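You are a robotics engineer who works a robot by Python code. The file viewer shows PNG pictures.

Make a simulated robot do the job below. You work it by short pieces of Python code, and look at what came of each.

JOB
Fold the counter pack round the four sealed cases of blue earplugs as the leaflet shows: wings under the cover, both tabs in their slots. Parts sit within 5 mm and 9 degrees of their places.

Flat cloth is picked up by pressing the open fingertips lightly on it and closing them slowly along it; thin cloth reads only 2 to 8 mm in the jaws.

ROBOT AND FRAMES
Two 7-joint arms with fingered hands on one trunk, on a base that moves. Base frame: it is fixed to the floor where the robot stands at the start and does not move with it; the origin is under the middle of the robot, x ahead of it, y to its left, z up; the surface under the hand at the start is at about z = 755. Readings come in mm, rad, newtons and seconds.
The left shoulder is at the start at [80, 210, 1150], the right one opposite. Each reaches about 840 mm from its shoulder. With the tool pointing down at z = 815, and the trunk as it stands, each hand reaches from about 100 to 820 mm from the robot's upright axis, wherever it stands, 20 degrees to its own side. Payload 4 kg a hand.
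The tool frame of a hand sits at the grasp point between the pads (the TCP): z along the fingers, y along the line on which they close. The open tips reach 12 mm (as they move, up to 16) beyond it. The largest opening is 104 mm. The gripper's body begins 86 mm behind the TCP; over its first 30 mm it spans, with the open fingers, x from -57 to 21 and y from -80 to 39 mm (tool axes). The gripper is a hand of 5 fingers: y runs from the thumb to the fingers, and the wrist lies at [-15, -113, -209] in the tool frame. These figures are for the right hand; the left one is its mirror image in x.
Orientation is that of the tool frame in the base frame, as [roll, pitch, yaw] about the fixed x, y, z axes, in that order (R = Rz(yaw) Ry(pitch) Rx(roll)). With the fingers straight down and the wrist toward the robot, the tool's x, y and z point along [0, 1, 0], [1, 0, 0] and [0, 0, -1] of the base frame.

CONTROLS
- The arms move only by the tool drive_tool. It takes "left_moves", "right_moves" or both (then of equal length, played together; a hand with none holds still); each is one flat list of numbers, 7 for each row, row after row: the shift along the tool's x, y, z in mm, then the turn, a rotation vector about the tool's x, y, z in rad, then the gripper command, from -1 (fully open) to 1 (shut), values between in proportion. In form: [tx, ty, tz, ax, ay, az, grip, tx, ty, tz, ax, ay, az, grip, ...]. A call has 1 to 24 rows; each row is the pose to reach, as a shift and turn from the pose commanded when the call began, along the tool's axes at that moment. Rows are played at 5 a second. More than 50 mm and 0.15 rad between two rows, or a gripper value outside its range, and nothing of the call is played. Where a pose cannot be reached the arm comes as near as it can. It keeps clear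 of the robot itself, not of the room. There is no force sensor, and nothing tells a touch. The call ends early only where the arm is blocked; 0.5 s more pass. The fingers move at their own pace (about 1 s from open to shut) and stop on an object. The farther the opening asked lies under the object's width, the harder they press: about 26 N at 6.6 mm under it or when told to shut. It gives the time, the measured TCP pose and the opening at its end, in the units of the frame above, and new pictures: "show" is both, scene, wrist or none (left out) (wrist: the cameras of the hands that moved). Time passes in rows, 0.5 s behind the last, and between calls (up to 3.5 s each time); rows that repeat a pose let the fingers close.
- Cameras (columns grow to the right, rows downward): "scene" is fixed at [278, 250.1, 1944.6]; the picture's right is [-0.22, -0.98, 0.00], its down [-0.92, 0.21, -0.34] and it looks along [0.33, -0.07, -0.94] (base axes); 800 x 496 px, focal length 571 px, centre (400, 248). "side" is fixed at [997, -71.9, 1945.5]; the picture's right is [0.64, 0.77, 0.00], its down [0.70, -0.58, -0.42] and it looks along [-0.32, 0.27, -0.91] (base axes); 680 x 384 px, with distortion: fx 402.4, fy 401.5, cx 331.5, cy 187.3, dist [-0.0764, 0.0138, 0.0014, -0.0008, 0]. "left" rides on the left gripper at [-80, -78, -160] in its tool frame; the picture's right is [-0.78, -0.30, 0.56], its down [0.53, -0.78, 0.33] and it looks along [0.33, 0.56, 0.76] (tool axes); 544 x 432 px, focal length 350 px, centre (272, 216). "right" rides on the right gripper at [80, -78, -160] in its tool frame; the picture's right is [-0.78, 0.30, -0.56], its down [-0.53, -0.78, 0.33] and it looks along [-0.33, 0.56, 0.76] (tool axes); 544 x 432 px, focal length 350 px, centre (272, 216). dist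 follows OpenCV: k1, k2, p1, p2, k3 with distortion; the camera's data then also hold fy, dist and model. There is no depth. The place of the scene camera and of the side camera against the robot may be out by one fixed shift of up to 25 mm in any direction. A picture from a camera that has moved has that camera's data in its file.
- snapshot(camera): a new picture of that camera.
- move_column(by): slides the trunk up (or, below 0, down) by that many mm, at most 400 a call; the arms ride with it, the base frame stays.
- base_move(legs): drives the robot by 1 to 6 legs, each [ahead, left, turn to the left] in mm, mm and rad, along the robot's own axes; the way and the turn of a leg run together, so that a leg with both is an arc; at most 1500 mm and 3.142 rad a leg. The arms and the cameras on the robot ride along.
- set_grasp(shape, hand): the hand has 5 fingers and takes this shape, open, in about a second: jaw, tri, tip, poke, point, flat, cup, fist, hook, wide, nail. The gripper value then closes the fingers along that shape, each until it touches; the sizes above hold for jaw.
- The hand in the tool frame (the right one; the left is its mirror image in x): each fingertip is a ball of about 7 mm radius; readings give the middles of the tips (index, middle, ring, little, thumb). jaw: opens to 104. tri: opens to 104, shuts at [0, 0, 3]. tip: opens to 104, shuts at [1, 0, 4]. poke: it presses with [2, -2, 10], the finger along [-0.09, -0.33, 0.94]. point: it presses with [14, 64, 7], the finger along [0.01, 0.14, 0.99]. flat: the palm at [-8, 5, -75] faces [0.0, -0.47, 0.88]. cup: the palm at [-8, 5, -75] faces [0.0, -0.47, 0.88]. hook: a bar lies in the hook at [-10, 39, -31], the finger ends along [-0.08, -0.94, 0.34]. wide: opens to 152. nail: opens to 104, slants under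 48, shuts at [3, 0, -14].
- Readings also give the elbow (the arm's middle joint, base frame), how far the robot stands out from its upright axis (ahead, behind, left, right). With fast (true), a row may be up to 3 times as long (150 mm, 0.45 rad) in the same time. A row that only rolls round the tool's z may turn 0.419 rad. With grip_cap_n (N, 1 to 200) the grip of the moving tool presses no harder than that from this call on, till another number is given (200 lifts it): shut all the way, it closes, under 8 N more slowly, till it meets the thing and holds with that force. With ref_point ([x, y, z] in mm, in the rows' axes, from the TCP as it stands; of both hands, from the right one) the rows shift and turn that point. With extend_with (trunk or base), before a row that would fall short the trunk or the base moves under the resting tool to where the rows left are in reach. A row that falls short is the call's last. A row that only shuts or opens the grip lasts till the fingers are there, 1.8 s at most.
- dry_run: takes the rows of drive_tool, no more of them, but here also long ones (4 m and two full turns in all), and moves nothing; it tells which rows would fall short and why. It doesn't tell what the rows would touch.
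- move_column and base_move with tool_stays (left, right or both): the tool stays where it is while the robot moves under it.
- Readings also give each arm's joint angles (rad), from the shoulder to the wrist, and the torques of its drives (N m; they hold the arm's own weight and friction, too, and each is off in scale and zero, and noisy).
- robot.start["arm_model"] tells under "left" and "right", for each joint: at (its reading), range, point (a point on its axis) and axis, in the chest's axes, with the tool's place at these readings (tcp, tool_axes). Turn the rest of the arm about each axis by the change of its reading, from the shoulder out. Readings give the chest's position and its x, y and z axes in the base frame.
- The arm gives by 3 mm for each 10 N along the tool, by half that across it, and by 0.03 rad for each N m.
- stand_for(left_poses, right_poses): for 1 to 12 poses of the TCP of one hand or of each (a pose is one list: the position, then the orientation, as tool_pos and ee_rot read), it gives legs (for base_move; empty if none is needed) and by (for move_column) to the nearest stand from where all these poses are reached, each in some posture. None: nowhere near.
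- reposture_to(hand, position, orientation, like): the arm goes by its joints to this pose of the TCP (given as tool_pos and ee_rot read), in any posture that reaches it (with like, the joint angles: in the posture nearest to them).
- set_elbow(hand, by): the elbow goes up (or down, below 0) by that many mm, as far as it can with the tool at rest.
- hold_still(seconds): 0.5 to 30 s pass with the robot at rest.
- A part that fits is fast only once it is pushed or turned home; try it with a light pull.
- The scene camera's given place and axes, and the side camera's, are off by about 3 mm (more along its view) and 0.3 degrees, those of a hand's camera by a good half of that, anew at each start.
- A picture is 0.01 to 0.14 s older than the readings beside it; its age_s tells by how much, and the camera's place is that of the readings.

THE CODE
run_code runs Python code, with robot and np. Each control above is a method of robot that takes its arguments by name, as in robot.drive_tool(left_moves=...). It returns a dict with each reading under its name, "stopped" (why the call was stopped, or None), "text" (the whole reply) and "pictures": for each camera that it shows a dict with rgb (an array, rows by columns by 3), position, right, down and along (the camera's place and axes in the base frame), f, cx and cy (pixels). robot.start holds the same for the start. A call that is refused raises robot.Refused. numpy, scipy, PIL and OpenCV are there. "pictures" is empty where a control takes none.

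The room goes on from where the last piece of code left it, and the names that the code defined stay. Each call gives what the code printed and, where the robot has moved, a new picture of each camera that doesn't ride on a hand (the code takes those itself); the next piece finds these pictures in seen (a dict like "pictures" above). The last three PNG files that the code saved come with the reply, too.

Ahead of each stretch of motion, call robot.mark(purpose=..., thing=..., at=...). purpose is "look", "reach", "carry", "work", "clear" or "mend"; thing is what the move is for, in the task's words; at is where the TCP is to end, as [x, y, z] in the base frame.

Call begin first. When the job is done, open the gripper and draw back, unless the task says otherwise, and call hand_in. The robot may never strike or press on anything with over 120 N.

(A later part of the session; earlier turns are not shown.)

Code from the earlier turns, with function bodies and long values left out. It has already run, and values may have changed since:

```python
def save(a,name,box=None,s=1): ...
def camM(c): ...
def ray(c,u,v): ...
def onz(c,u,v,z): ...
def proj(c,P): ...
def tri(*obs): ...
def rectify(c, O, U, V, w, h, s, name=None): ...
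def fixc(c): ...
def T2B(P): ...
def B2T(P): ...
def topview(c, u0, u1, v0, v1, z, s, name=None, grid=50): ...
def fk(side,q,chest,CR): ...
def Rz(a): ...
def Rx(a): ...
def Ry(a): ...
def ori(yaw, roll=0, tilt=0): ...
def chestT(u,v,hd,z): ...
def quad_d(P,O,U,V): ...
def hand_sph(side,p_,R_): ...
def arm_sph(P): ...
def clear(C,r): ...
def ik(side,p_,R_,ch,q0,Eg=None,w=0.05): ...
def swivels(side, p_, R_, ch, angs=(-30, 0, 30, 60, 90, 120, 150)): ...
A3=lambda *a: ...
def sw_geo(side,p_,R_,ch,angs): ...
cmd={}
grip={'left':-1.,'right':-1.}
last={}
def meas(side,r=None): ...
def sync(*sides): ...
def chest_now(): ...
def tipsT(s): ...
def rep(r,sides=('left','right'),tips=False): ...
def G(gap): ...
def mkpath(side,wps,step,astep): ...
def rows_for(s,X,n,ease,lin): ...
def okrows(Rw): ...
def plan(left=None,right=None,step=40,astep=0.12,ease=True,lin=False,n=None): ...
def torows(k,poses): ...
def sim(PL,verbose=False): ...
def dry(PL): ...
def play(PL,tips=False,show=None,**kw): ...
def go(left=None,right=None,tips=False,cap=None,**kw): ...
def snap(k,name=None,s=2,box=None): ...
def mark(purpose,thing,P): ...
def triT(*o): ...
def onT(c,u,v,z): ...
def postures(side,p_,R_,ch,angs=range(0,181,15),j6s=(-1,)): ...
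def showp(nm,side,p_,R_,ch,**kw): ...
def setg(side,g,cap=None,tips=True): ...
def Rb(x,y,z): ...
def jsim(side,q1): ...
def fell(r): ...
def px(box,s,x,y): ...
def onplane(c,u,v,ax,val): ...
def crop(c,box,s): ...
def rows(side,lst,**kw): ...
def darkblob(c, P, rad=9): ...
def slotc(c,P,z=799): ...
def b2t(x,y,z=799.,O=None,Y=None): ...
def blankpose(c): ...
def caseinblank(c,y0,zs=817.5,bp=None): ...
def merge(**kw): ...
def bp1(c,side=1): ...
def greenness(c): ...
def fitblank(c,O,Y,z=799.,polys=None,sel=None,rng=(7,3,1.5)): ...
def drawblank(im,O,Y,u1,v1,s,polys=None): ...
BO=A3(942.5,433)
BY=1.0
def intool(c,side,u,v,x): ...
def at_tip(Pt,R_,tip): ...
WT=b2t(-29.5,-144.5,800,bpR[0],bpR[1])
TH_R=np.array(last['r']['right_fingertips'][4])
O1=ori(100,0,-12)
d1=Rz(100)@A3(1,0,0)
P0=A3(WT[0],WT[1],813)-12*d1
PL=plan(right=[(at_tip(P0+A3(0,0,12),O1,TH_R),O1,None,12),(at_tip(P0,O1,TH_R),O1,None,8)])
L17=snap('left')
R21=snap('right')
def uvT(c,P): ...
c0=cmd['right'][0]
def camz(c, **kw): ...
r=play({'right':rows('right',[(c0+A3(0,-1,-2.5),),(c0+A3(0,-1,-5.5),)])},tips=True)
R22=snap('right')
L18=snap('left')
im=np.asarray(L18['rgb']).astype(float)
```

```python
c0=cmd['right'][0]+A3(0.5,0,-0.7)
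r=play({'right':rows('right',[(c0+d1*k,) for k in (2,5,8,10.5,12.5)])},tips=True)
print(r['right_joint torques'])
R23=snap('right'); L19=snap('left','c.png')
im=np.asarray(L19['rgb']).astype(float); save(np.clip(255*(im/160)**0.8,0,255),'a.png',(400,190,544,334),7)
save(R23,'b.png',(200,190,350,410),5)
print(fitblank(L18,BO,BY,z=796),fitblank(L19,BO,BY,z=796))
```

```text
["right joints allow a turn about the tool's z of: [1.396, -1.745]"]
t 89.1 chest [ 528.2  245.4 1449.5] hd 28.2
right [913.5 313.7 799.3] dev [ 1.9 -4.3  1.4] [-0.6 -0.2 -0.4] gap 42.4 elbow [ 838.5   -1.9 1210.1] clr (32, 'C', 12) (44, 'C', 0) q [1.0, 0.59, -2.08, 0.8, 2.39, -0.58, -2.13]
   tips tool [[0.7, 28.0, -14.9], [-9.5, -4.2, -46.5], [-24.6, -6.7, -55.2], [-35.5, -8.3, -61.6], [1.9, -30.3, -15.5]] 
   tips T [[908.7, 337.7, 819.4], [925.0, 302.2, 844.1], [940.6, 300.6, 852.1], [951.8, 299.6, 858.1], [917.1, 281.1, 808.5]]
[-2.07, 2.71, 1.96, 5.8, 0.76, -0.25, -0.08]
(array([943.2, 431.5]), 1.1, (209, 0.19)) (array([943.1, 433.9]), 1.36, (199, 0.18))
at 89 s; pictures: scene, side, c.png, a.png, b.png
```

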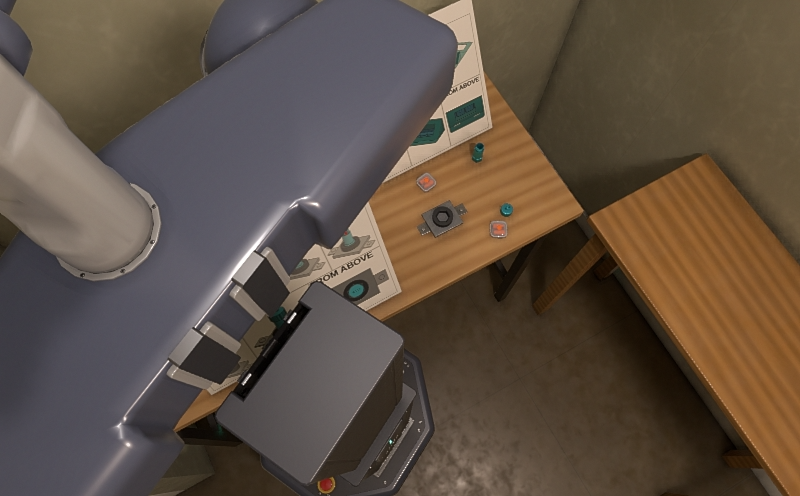

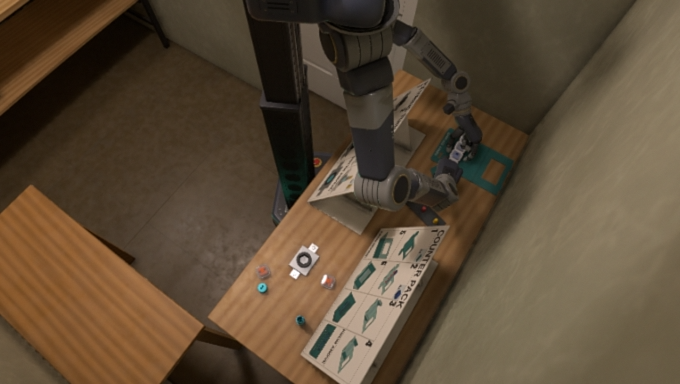

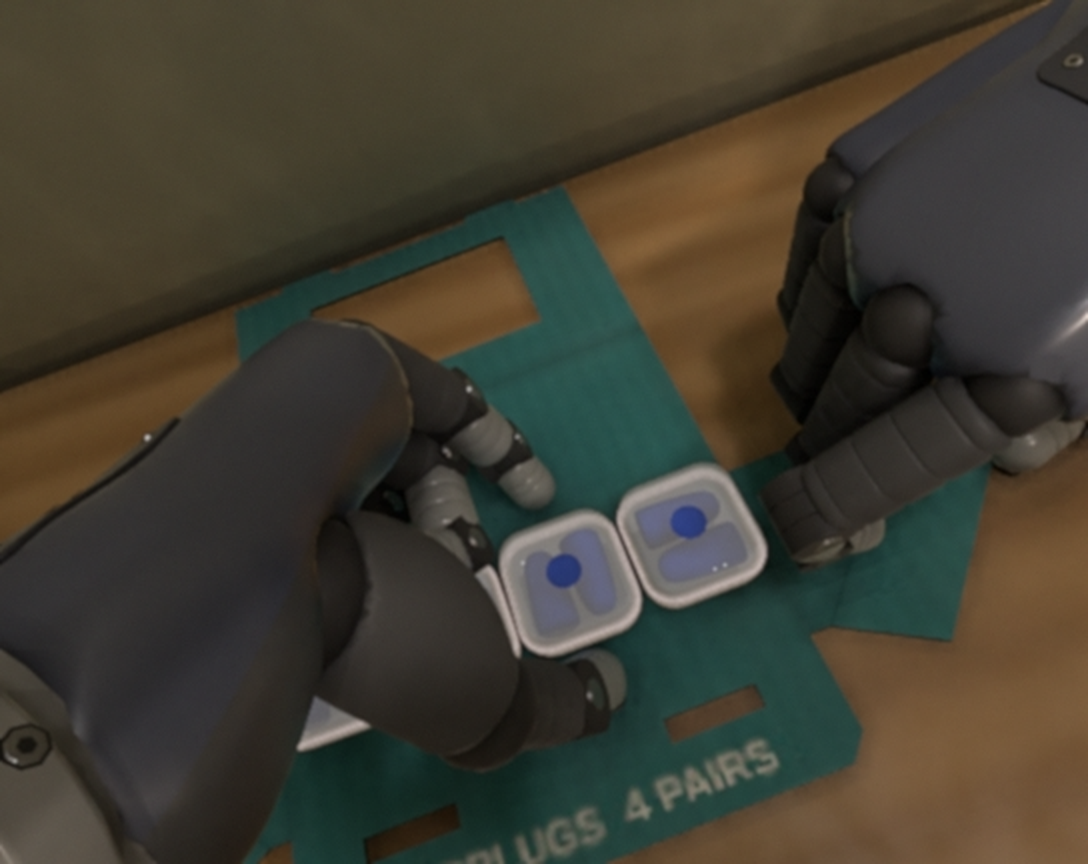

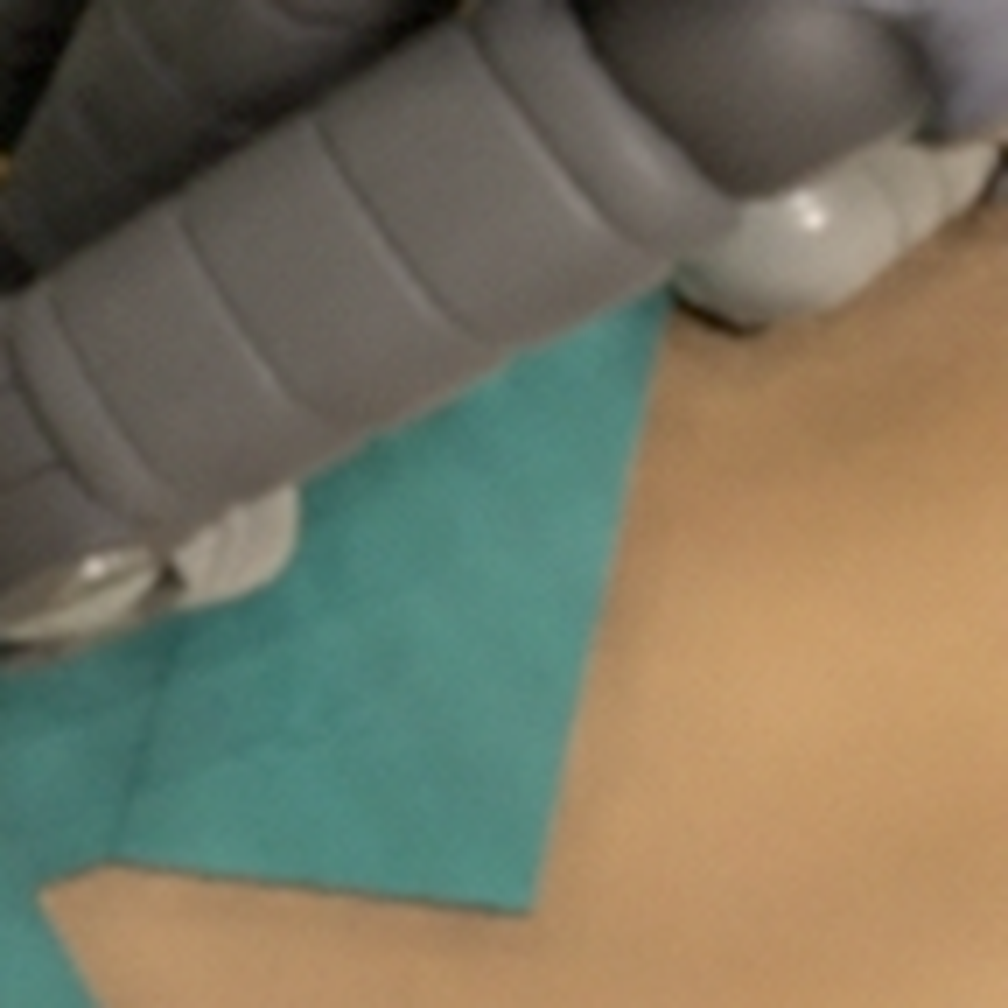

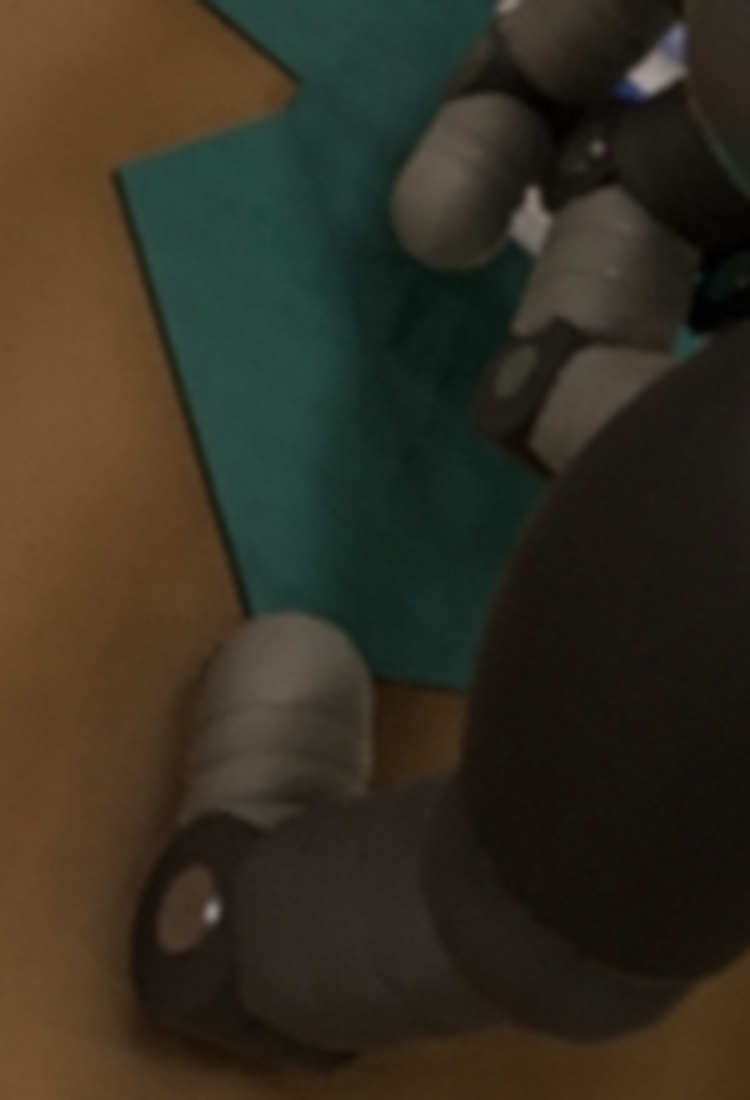

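```python
c0=cmd['right'][0]
r=play({'right':rows('right',[(c0+A3(0,-0.5,3),),(c0+A3(0,-1,6),),(c0+A3(0,-1,10),),(c0+A3(0,-0.5,14),)])},tips=True)
print(r['right_joint torques'])
R24=snap('right','b.png'); L20=snap('left','c.png')
print(fitblank(L20,BO,BY,z=796,sel=lambda P:np.abs(P[:,1])<76))
```

```text
["right joints allow a turn about the tool's z of: [1.396, -1.92]"]
t 90.3 chest [ 529.   246.8 1449.8] hd 28.2
right [911.4 317.3 811.2] dev [-0.2 -0.2 -0.7] [ 0.  -0.1 -0.3] gap 42.3 elbow [ 840.9  -10.  1213.6] clr (36, 'C', 12) (46, 'C', 0) q [1.04, 0.62, -2.12, 0.87, 2.37, -0.56, -2.09]
   tips tool [[0.7, 28.0, -14.9], [-9.5, -4.2, -46.5], [-24.6, -6.7, -55.2], [-35.5, -8.3, -61.6], [1.1, -27.9, -14.8]] 
   tips T [[906.6, 341.1, 831.6], [923.0, 305.3, 855.8], [938.6, 303.7, 863.8], [949.9, 302.6, 869.8], [915.4, 287.2, 819.9]]
[-0.69, 6.92, 2.39, 4.37, 0.46, -0.53, 0.03]
(array([944.4, 436.9]), 0.94, (129, 0.19))
at 90 s; pictures: scene, side, b.png, c.png
```

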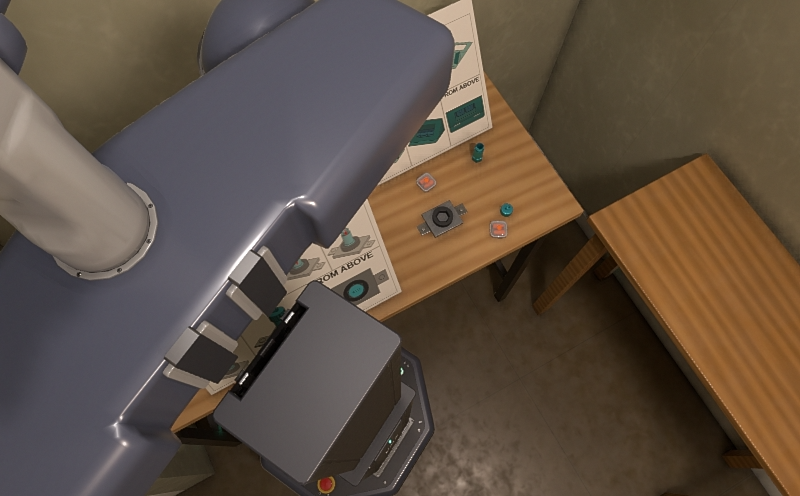

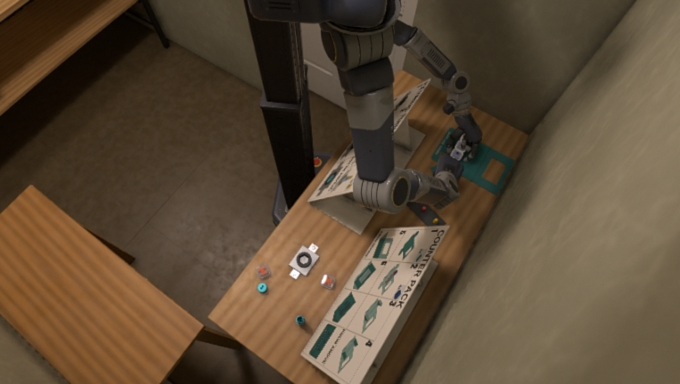

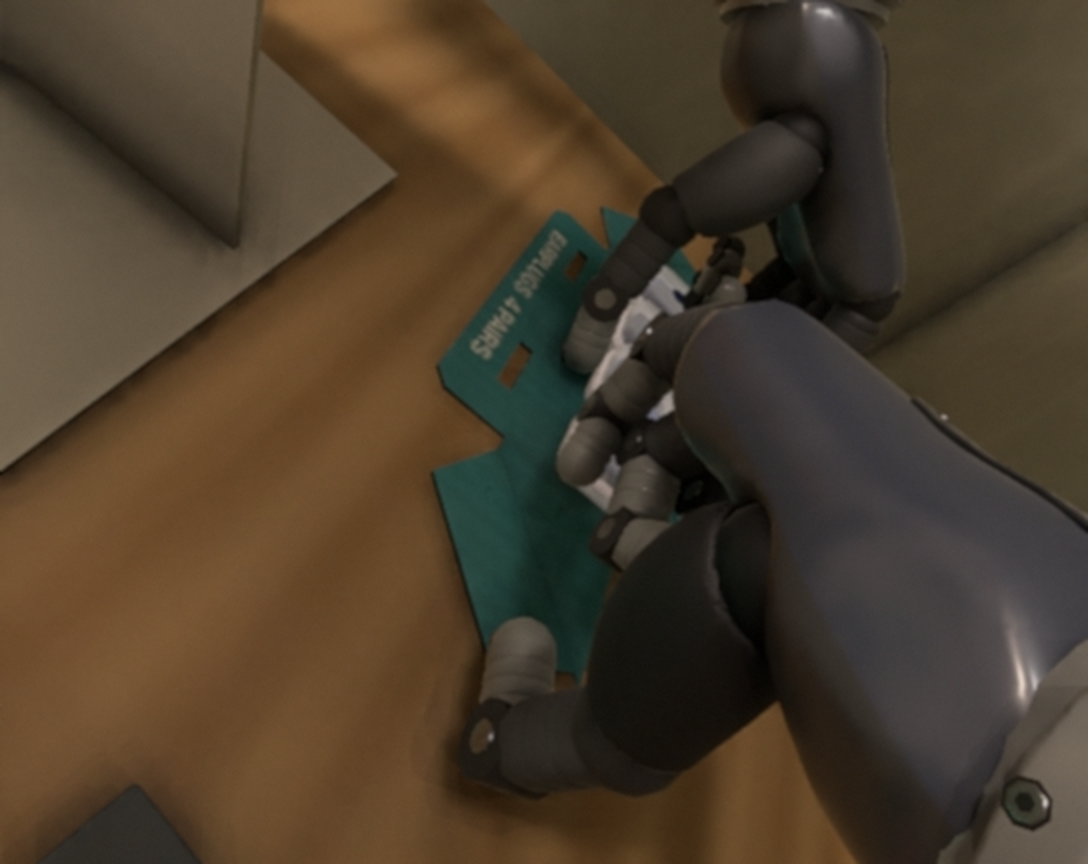

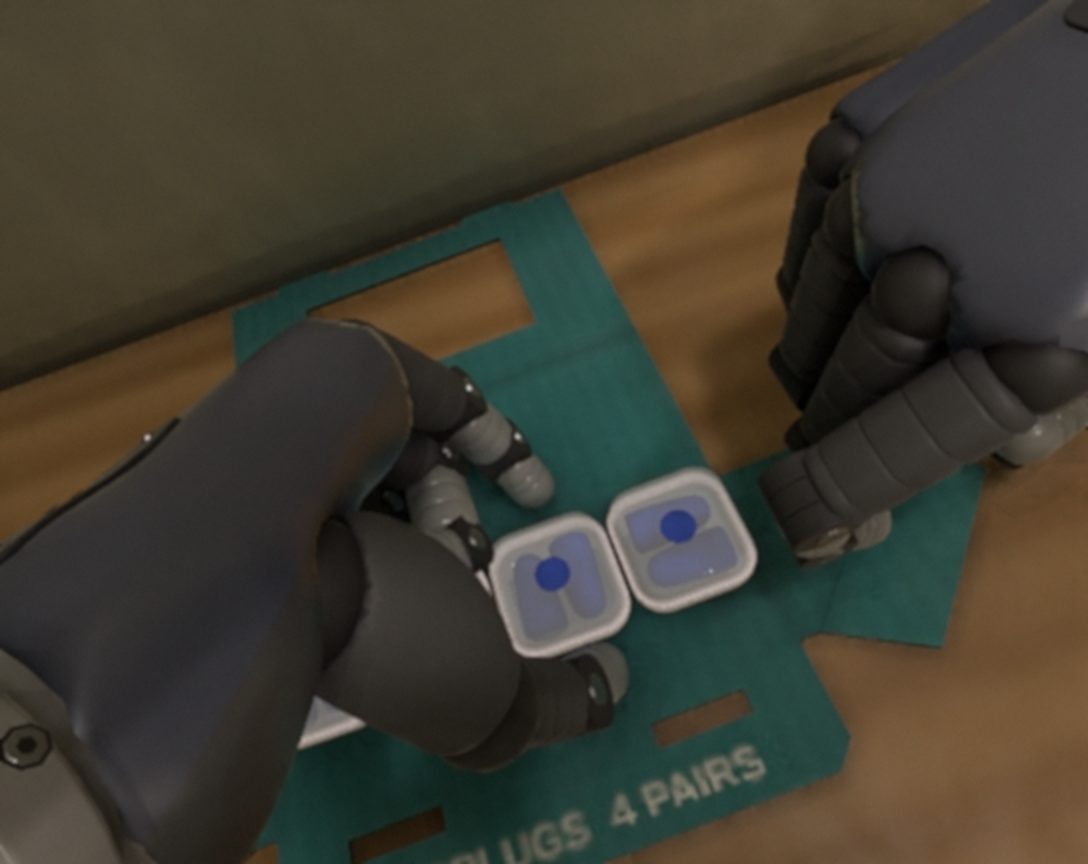

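```python
print('wing near corner',triT((R24,216.5,236.5),(L20,470.5,323.5)),'base corner',triT((R24,219.5,184),(L20,424.5,367)))
def force(side,t0,t1):
    ch=chest_now(); p_,R_,P,Ax=fk(side,last['r'][side+'_joint angles'],*ch)
    J=np.cross(Ax,(p_-P)/1000.); dt=np.array(t1)-np.array(t0)
    return -np.linalg.lstsq(J,dt,rcond=None)[0]
t0=last['r']['left_joint torques']; print(t0)
c0=cmd['left'][0]
r=play({'left':rows('left',[(c0+A3(0,0,-2),),(c0+A3(0,0,-4.5),)])},tips=True)
print(r['left_joint torques'],force('left',t0,r['left_joint torques']))
L21=snap('left','c.png')
bp=fitblank(L21,A3(944,437),BY,z=796); print(bp,[caseinblank(L21,y,813.5,bp=bp) for y in (-18.5,-55.5)])
R25=snap('right'); bpR=fitblank(R25,A3(944,437),BY,z=800); print(bpR)
```

```text
wing near corner (array([877.3, 330.9, 799.7]), [0.3, 0.3]) base corner (array([862.8, 362.9, 803.7]), [3.3, 3.3])
[0.35, 7.44, -0.93, 2.66, 0.03, -0.27, -0.1]
["left joints allow a turn about the tool's z of: [0.524, 0.0]"]
t 91.0 chest [ 527.6  246.3 1450.9] hd 28.2
left [927.8 416.4 814.6] dev [2.1 1.6 7.6] [-0.2  0.1 -0.1] gap 46.8 elbow [ 561.8  455.9 1155.8] clr (20, 'K', 11) (55, 'K', 0) q [-0.55, 0.28, 0.34, 0.68, 0.88, -0.55, -0.82]
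   tips tool [[0.1, 30.6, 3.8], [8.7, -3.6, -46.6], [25.2, -6.8, -55.2], [36.0, -8.2, -61.9], [-1.1, -30.8, 2.5]] 
   tips T [[958.4, 415.3, 811.0], [923.9, 443.4, 853.6], [920.5, 462.0, 854.7], [919.0, 474.5, 856.3], [897.0, 414.1, 812.8]]
[0.43, 3.39, -0.64, 0.58, -1.05, -0.01, -0.33] [ 2.5 -1.4  5.1]
(array([945.1, 438.5]), 0.94, (194, 0.19)) [array([-18.7, -18.9]), array([-18.9, -55.6])]
(array([942.5, 437.8]), 0.98, (124, 0.14))
at 91 s; pictures: scene, side, c.png
```

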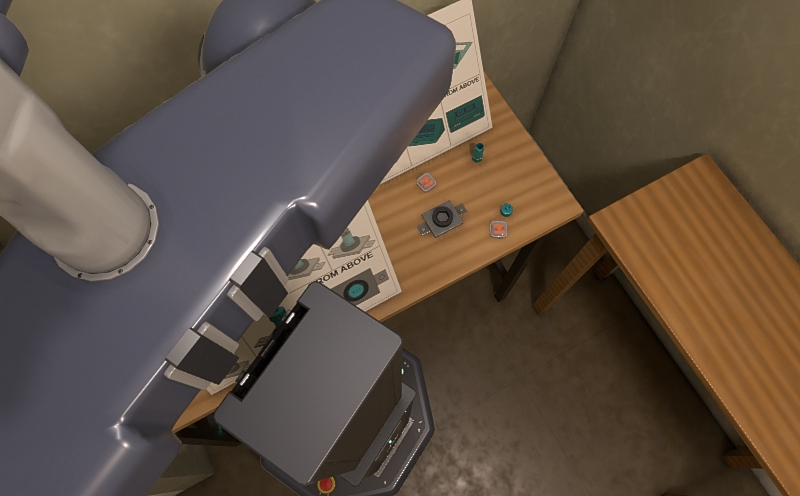

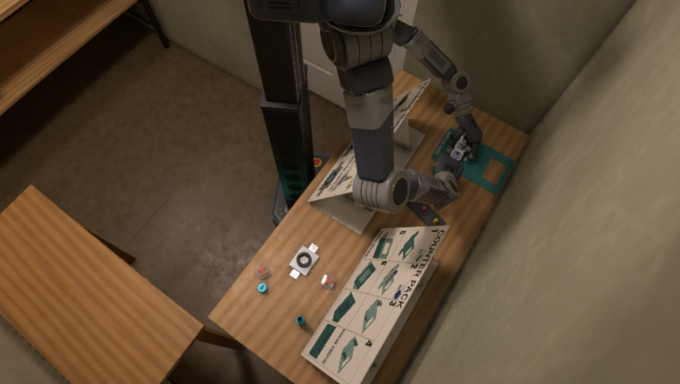

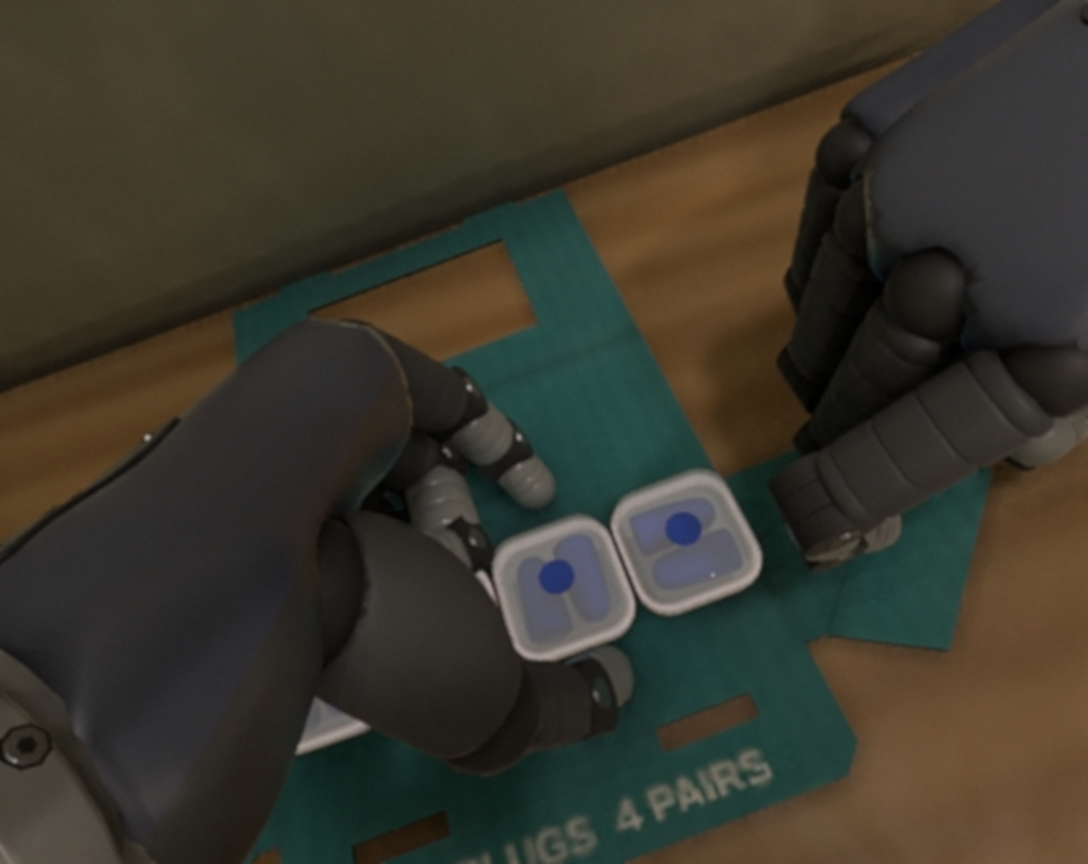

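```python
WT=b2t(-29.5,-144.5,800,bpR[0],bpR[1]); print(WT)
TH_R=A3(1,-28.3,-15)
def thumb_rows(pts_,R_,tip=None,side='right'):
    return [(at_tip(P,R_,TH_R if tip is None else tip),R_,grip[side]) for P in pts_]
W=lambda s,z: A3(WT[0],WT[1],z)+s*d1
t0=r['right_joint torques']
r=play({'right':thumb_rows([W(-11,817),W(-14,811),W(-13,805.5),W(-10,805.5),W(-6,805.5),W(-3,805.5),W(0,805.5),W(1.5,805.5)],O1)},tips=True)
print(r['right_joint torques'],force('right',t0,r['right_joint torques']))
R26=snap('right'); L22=snap('left','c.png')
im=np.asarray(L22['rgb']).astype(float); save(np.clip(255*(im/160)**0.8,0,255),'a.png',(400,190,544,334),7)
save(R26,'b.png',(200,190,350,410),5)
print(fitblank(L22,A3(944,437),BY,z=796,sel=lambda P:np.abs(P[:,1])<76))
```

```text
[915.5 292.8 800. ]
["right joints allow a turn about the tool's z of: [1.396, -1.571]"]
t 93.0 chest [ 527.2  244.9 1450.6] hd 28.2
right [912.6 317.4 799.1] dev [ 1.7 -7.4  2.4] [-0.8 -0.2 -0.4] gap 42.2 elbow [ 842.    -0.5 1207.1] clr (38, 'C', 12) (48, 'C', 0) q [0.98, 0.58, -2.05, 0.8, 2.36, -0.58, -2.11]
   tips tool [[0.7, 28.0, -14.9], [-9.5, -4.2, -46.5], [-24.6, -6.7, -55.2], [-35.5, -8.3, -61.6], [2.0, -32.1, -14.2]] 
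   tips T [[907.7, 341.5, 819.2], [924.0, 306.0, 843.9], [939.6, 304.4, 852.0], [950.8, 303.5, 858.0], [916.3, 283.3, 806.8]]
[-3.49, 1.47, 1.38, 7.02, 0.94, -0.37, 0.0] [ 2.2 -9.6  6.9]
(array([943.3, 438.7]), 0.95, (162, 0.22))
at 93 s; pictures: scene, side, c.png, a.png, b.png
```

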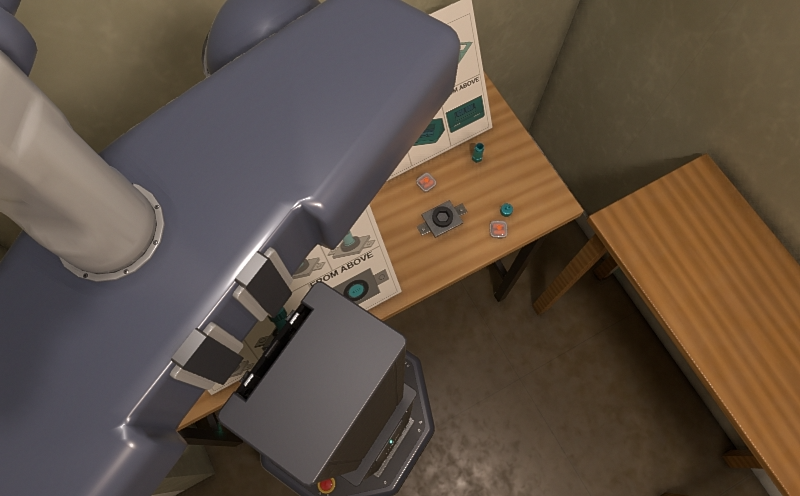

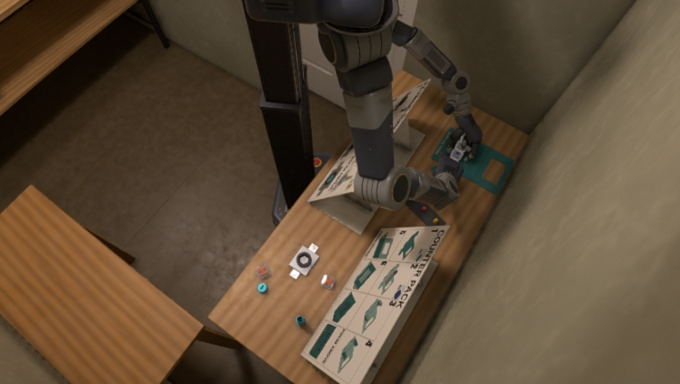

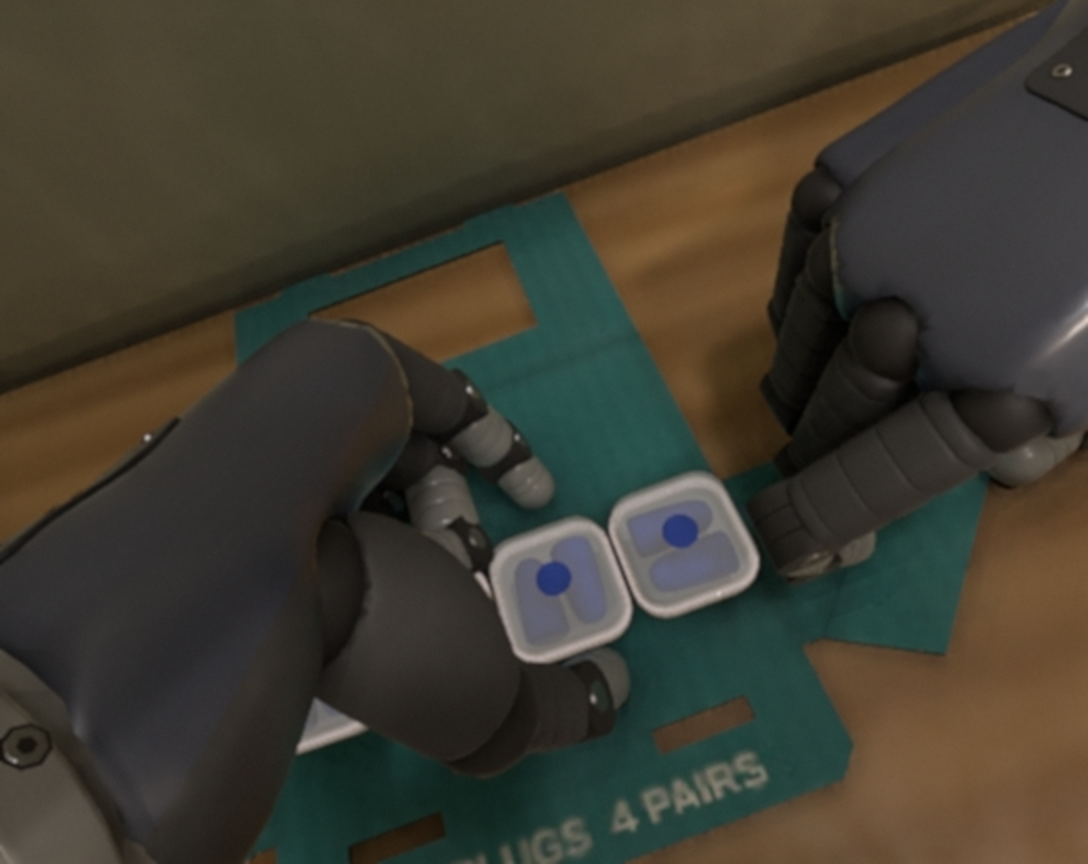

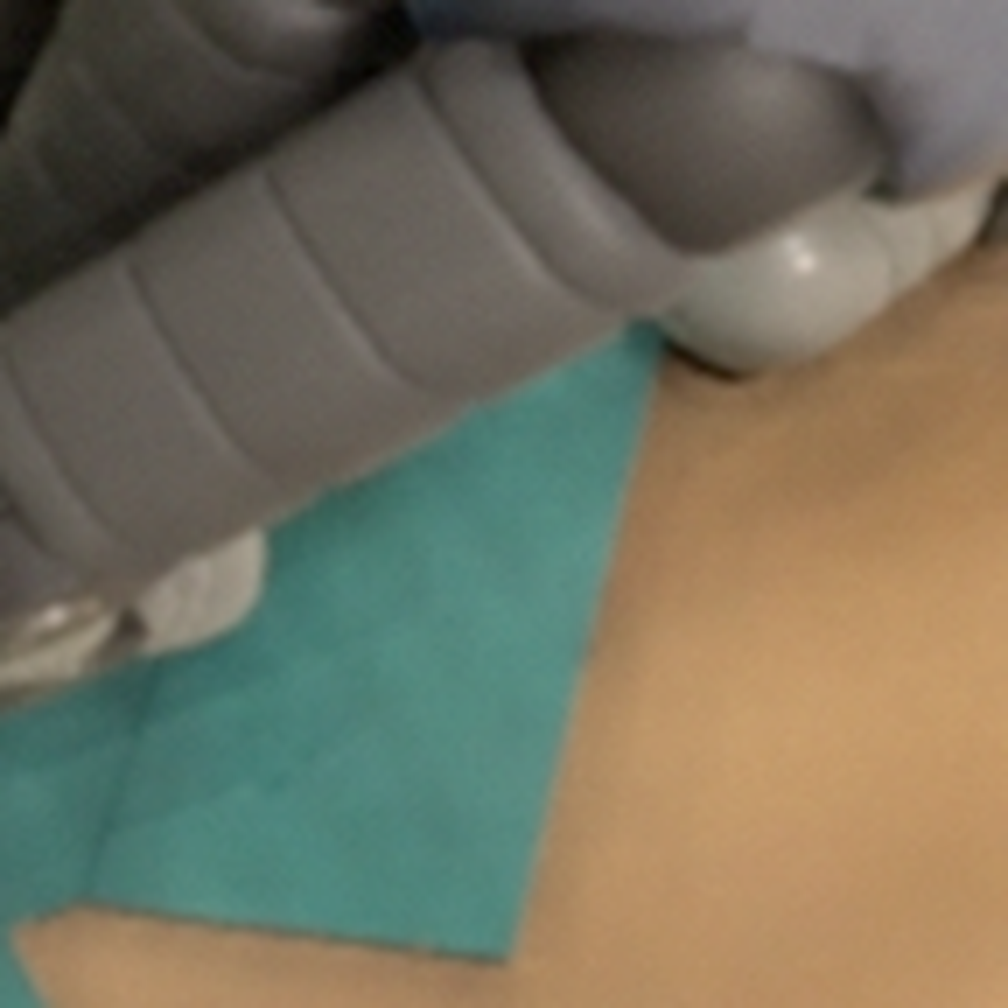

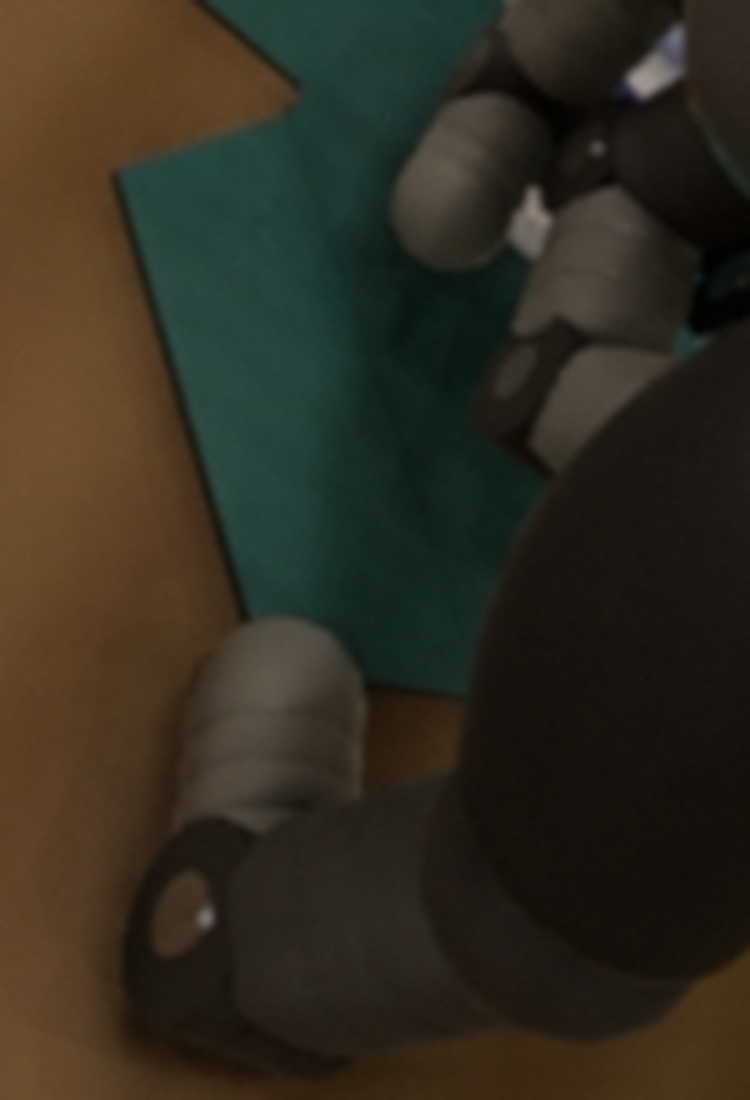

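```python
r=play({'right':thumb_rows([W(1.5,806.5),W(1.5,807.7)],O1)},tips=True)
print(r['right_joint torques'],force('right',t0,r['right_joint torques']))
R27=snap('right'); L23=snap('left')
im=np.asarray(L23['rgb']).astype(float); save(np.clip(255*(im/160)**0.8,0,255),'a.png',(400,190,544,334),7)
save(R27,'b.png',(200,190,350,410),5)
print(fitblank(L23,A3(944,437),BY,z=796,sel=lambda P:np.abs(P[:,1])<76))
```

```text
["right joints allow a turn about the tool's z of: [1.396, -1.745]"]
t 93.9 chest [ 528.   244.5 1450.8] hd 28.2
right [911.1 318.5 798.5] dev [ 0.2 -6.3 -0.4] [-0.4 -0.4 -0.3] gap 42.3 elbow [ 840.5    3.2 1204.9] clr (37, 'C', 12) (49, 'C', 0) q [0.99, 0.58, -2.05, 0.8, 2.36, -0.58, -2.12]
   tips tool [[0.7, 28.0, -14.9], [-9.5, -4.2, -46.5], [-24.6, -6.7, -55.2], [-35.5, -8.3, -61.6], [0.7, -28.7, -14.8]] 
   tips T [[906.2, 342.5, 818.7], [922.5, 306.9, 843.3], [938.0, 305.3, 851.4], [949.2, 304.3, 857.4], [915.6, 287.8, 807.3]]
[-2.73, 2.18, 2.81, 8.13, 1.4, -1.05, -0.01] [ 1.7 -8.8  0.5]
(array([944.6, 441. ]), 0.69, (157, 0.2))
at 94 s; pictures: scene, side, a.png, b.png
```

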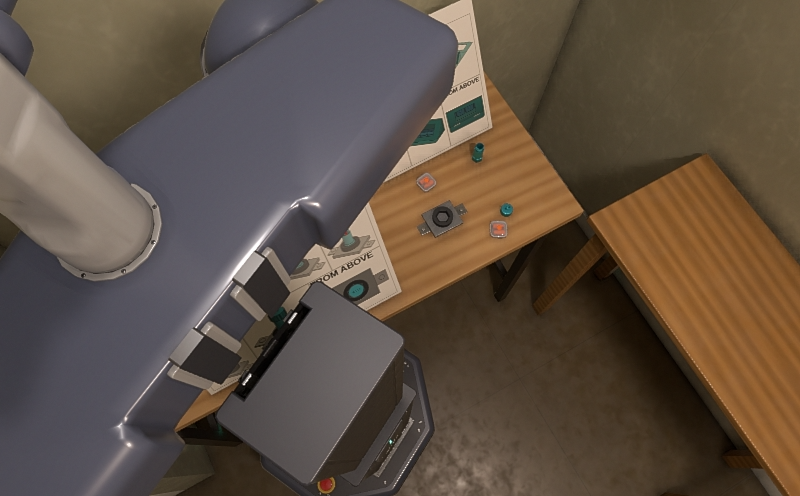

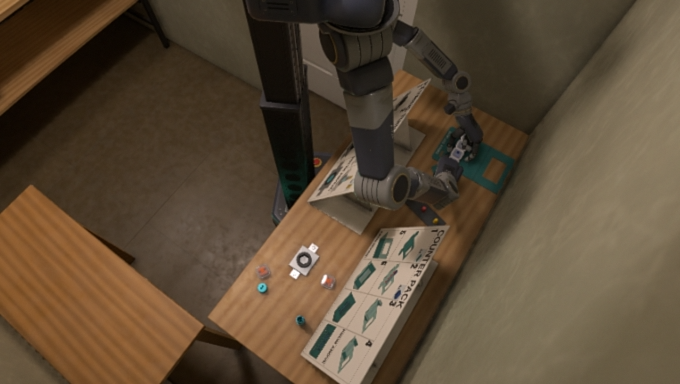

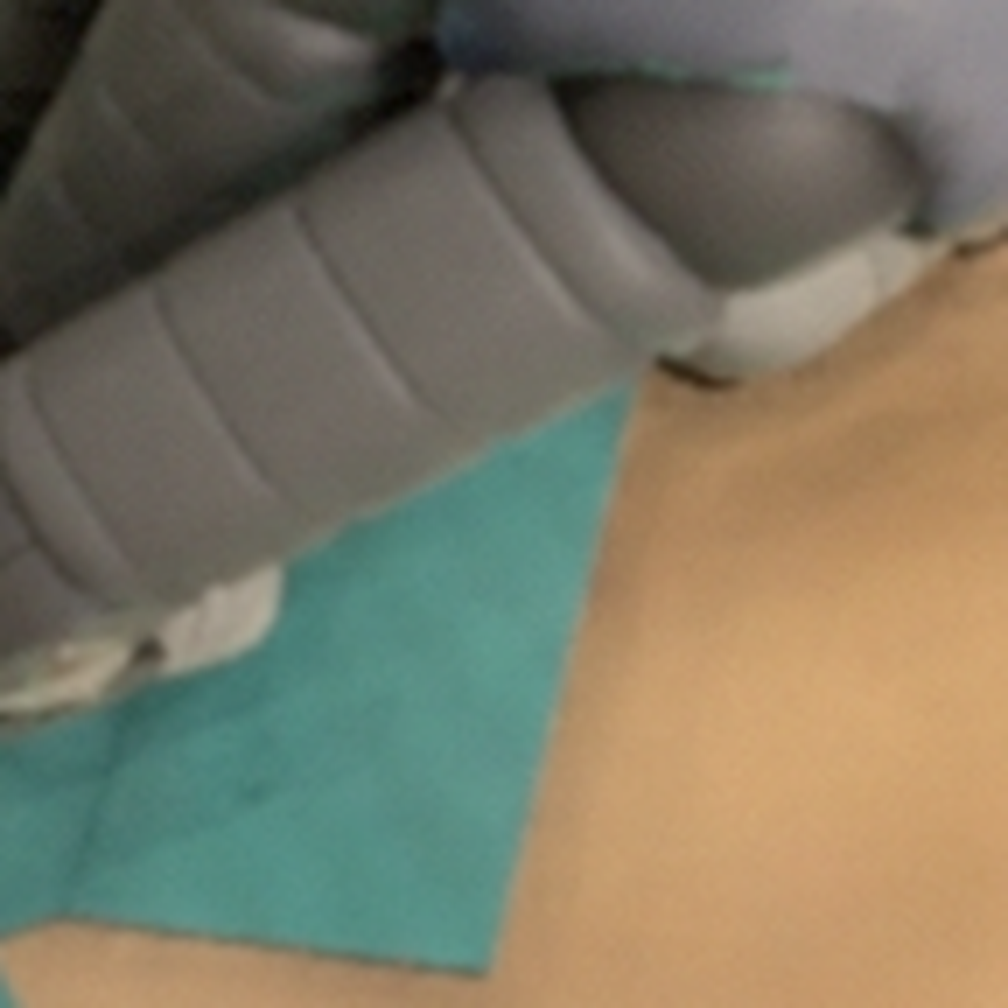

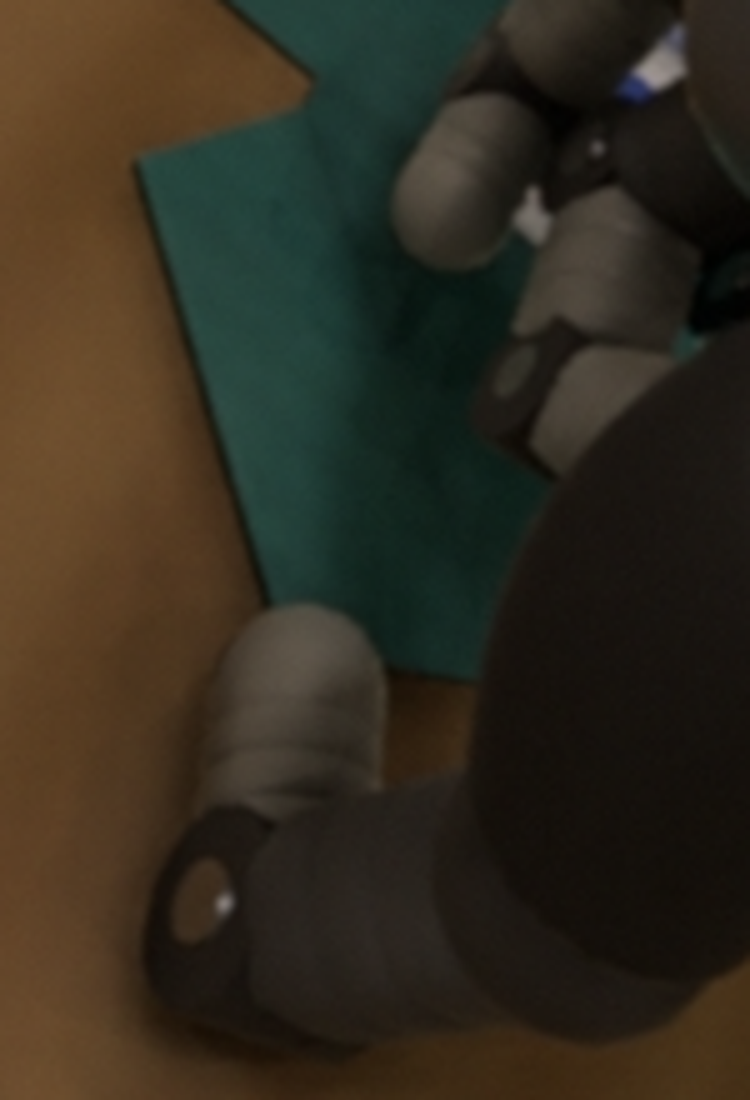

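```python
r=play({'right':thumb_rows([W(1.5,810),W(1.5,814),W(1.5,819),W(2,824)],O1)},tips=True)
print(r['right_joint torques'],force('right',t0,r['right_joint torques']))
R28=snap('right','b.png'); L24=snap('left','c.png')
print(fitblank(L24,A3(944,441),BY,z=796,sel=lambda P:np.abs(P[:,1])<76))
```

```text
["right joints allow a turn about the tool's z of: [2.967, -1.92]"]
t 95.1 chest [ 528.1  244.8 1450.9] hd 28.2
right [912.9 319.3 815.3] dev [ 2.1 -6.   0.1] [-0.3  0.  -0.2] gap 42.0 elbow [ 842.2   -5.3 1211.3] clr (39, 'C', 12) (49, 'C', 0) q [1.03, 0.62, -2.1, 0.88, 2.33, -0.56, -2.05]
   tips tool [[0.7, 28.0, -14.9], [-9.5, -4.2, -46.5], [-24.6, -6.7, -55.2], [-35.5, -8.3, -61.6], [1.0, -27.9, -15.0]] 
   tips T [[908.1, 343.2, 835.6], [924.6, 307.5, 860.0], [940.2, 305.9, 868.0], [951.4, 305.0, 873.9], [917.1, 289.2, 824.3]]
[-2.46, 3.95, 2.97, 7.73, 1.14, -0.55, 0.05] [ 0.7 -6.3 -1.7]
(array([944.8, 440.7]), 0.92, (157, 0.17))
at 95 s; pictures: scene, side, b.png, c.png
```

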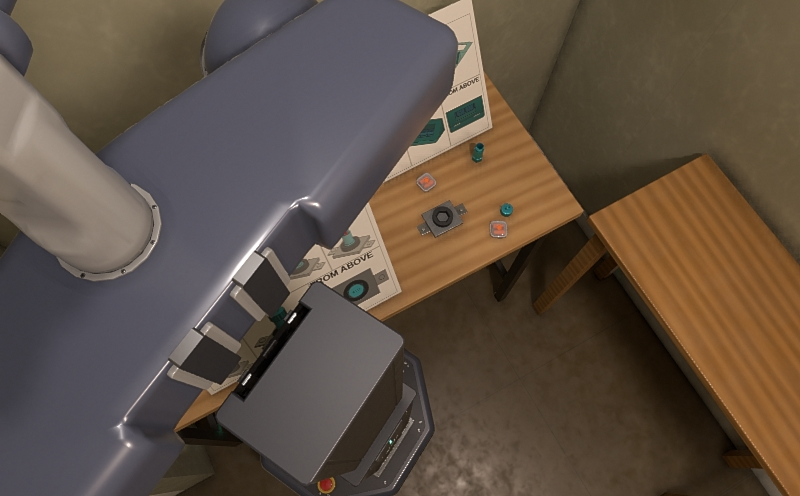

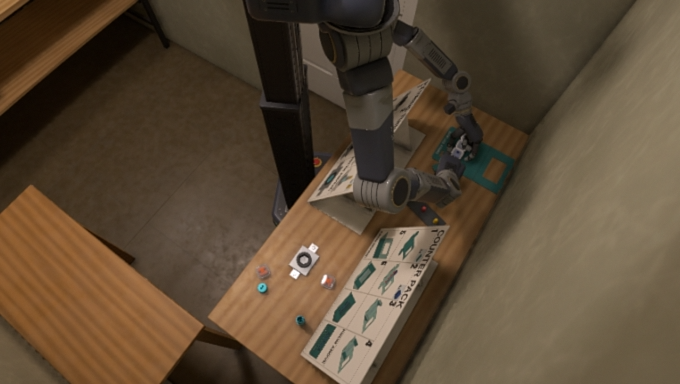

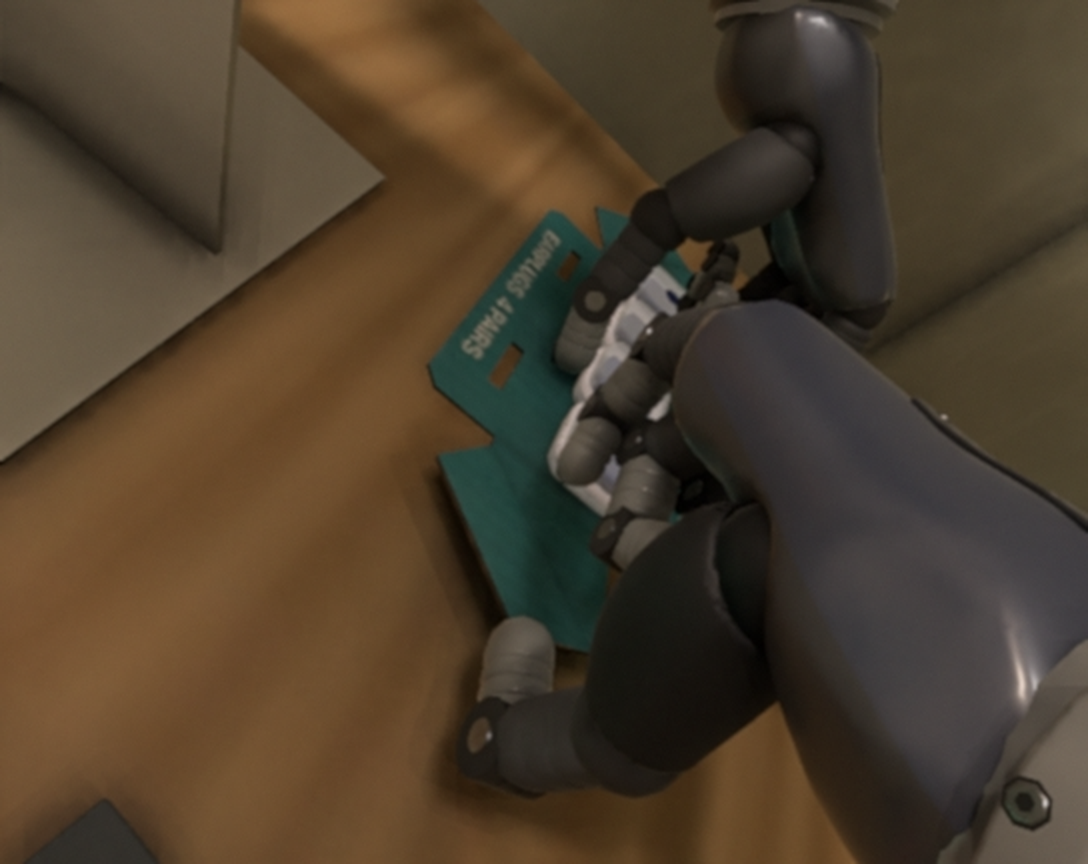

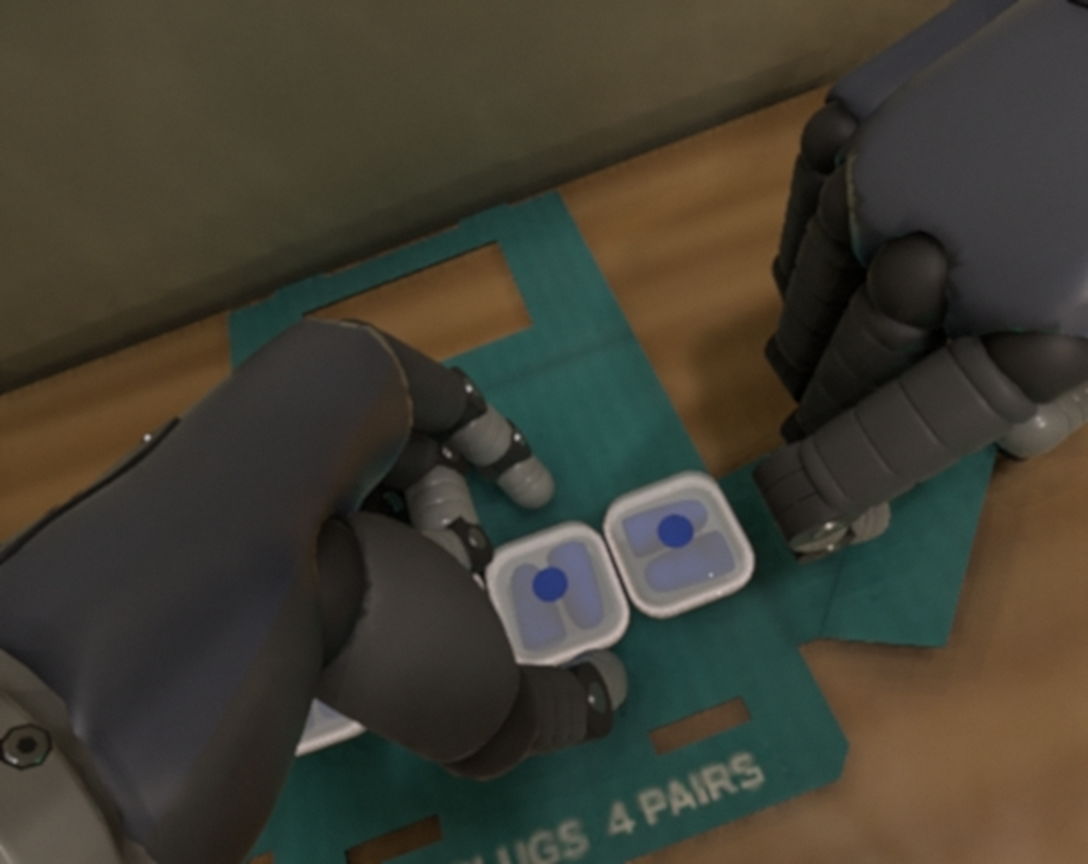

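```python
def arcR(th,r=66.,x=-29.5,O=A3(942.8,440.3),Y=0.9):
    # thumb centre so that its nail edge is on the wall's arc
    t=np.radians(th); P=b2t(x,-74.6-r*np.cos(t),799.5+r*np.sin(t),O,Y)
    return P-8.5*d1+A3(0,0,8.5)
print(arcR(14,64),cmd['right'][0]+O1@TH_R)
PL={'right':thumb_rows([arcR(20,64.5),arcR(27,65),arcR(35,65.5),arcR(43,66),arcR(50,66)],O1)}; sim(PL)
print('index at end',PL['right'][-1][0]+O1@A3(0.7,28,-15),'PIP',PL['right'][-1][0]+O1@A3(0,55,-38))
r=play(PL,tips=True)
print(force('right',t0,r['right_joint torques']))
R29=snap('right','b.png'); L25=snap('left','c.png')
```

```text
[916.9 294.8 823.5] [915.1 294.8 824. ]
sim right 5 rows arm (44, 'C', 12, 0) hand (56, 'C', 0, 0) err 0.0 elbow [ 868.5  -12.8 1230.2] [0.98, 0.71, -2.15, 1.03, 2.33, -0.46, -1.9]
index at end [907.4 368.7 870.3] PIP [904.3 390.2 898.4]
["right joints allow a turn about the tool's z of: [2.967, -2.269]"]
t 96.6 chest [ 527.   246.6 1450. ] hd 28.2
right [914.7 342.9 850.3] dev [ 2.4 -2.1  0.5] [-0.3 -0.2 -0.2] gap 41.9 elbow [ 871.8  -11.9 1234.6] clr (61, 'C', 11) (75, 'C', 0) q [0.99, 0.73, -2.17, 1.05, 2.33, -0.45, -1.89]
   tips tool [[0.7, 28.0, -14.9], [-9.5, -4.2, -46.5], [-24.6, -6.7, -55.2], [-35.5, -8.3, -61.6], [1.0, -27.9, -15.0]] 
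   tips T [[909.8, 366.8, 870.6], [926.3, 331.1, 895.0], [941.9, 329.6, 903.1], [953.1, 328.6, 909.0], [918.9, 312.8, 859.3]]
[ 0.2 -3.9  2.7]
at 97 s; pictures: scene, side, b.png, c.png
```

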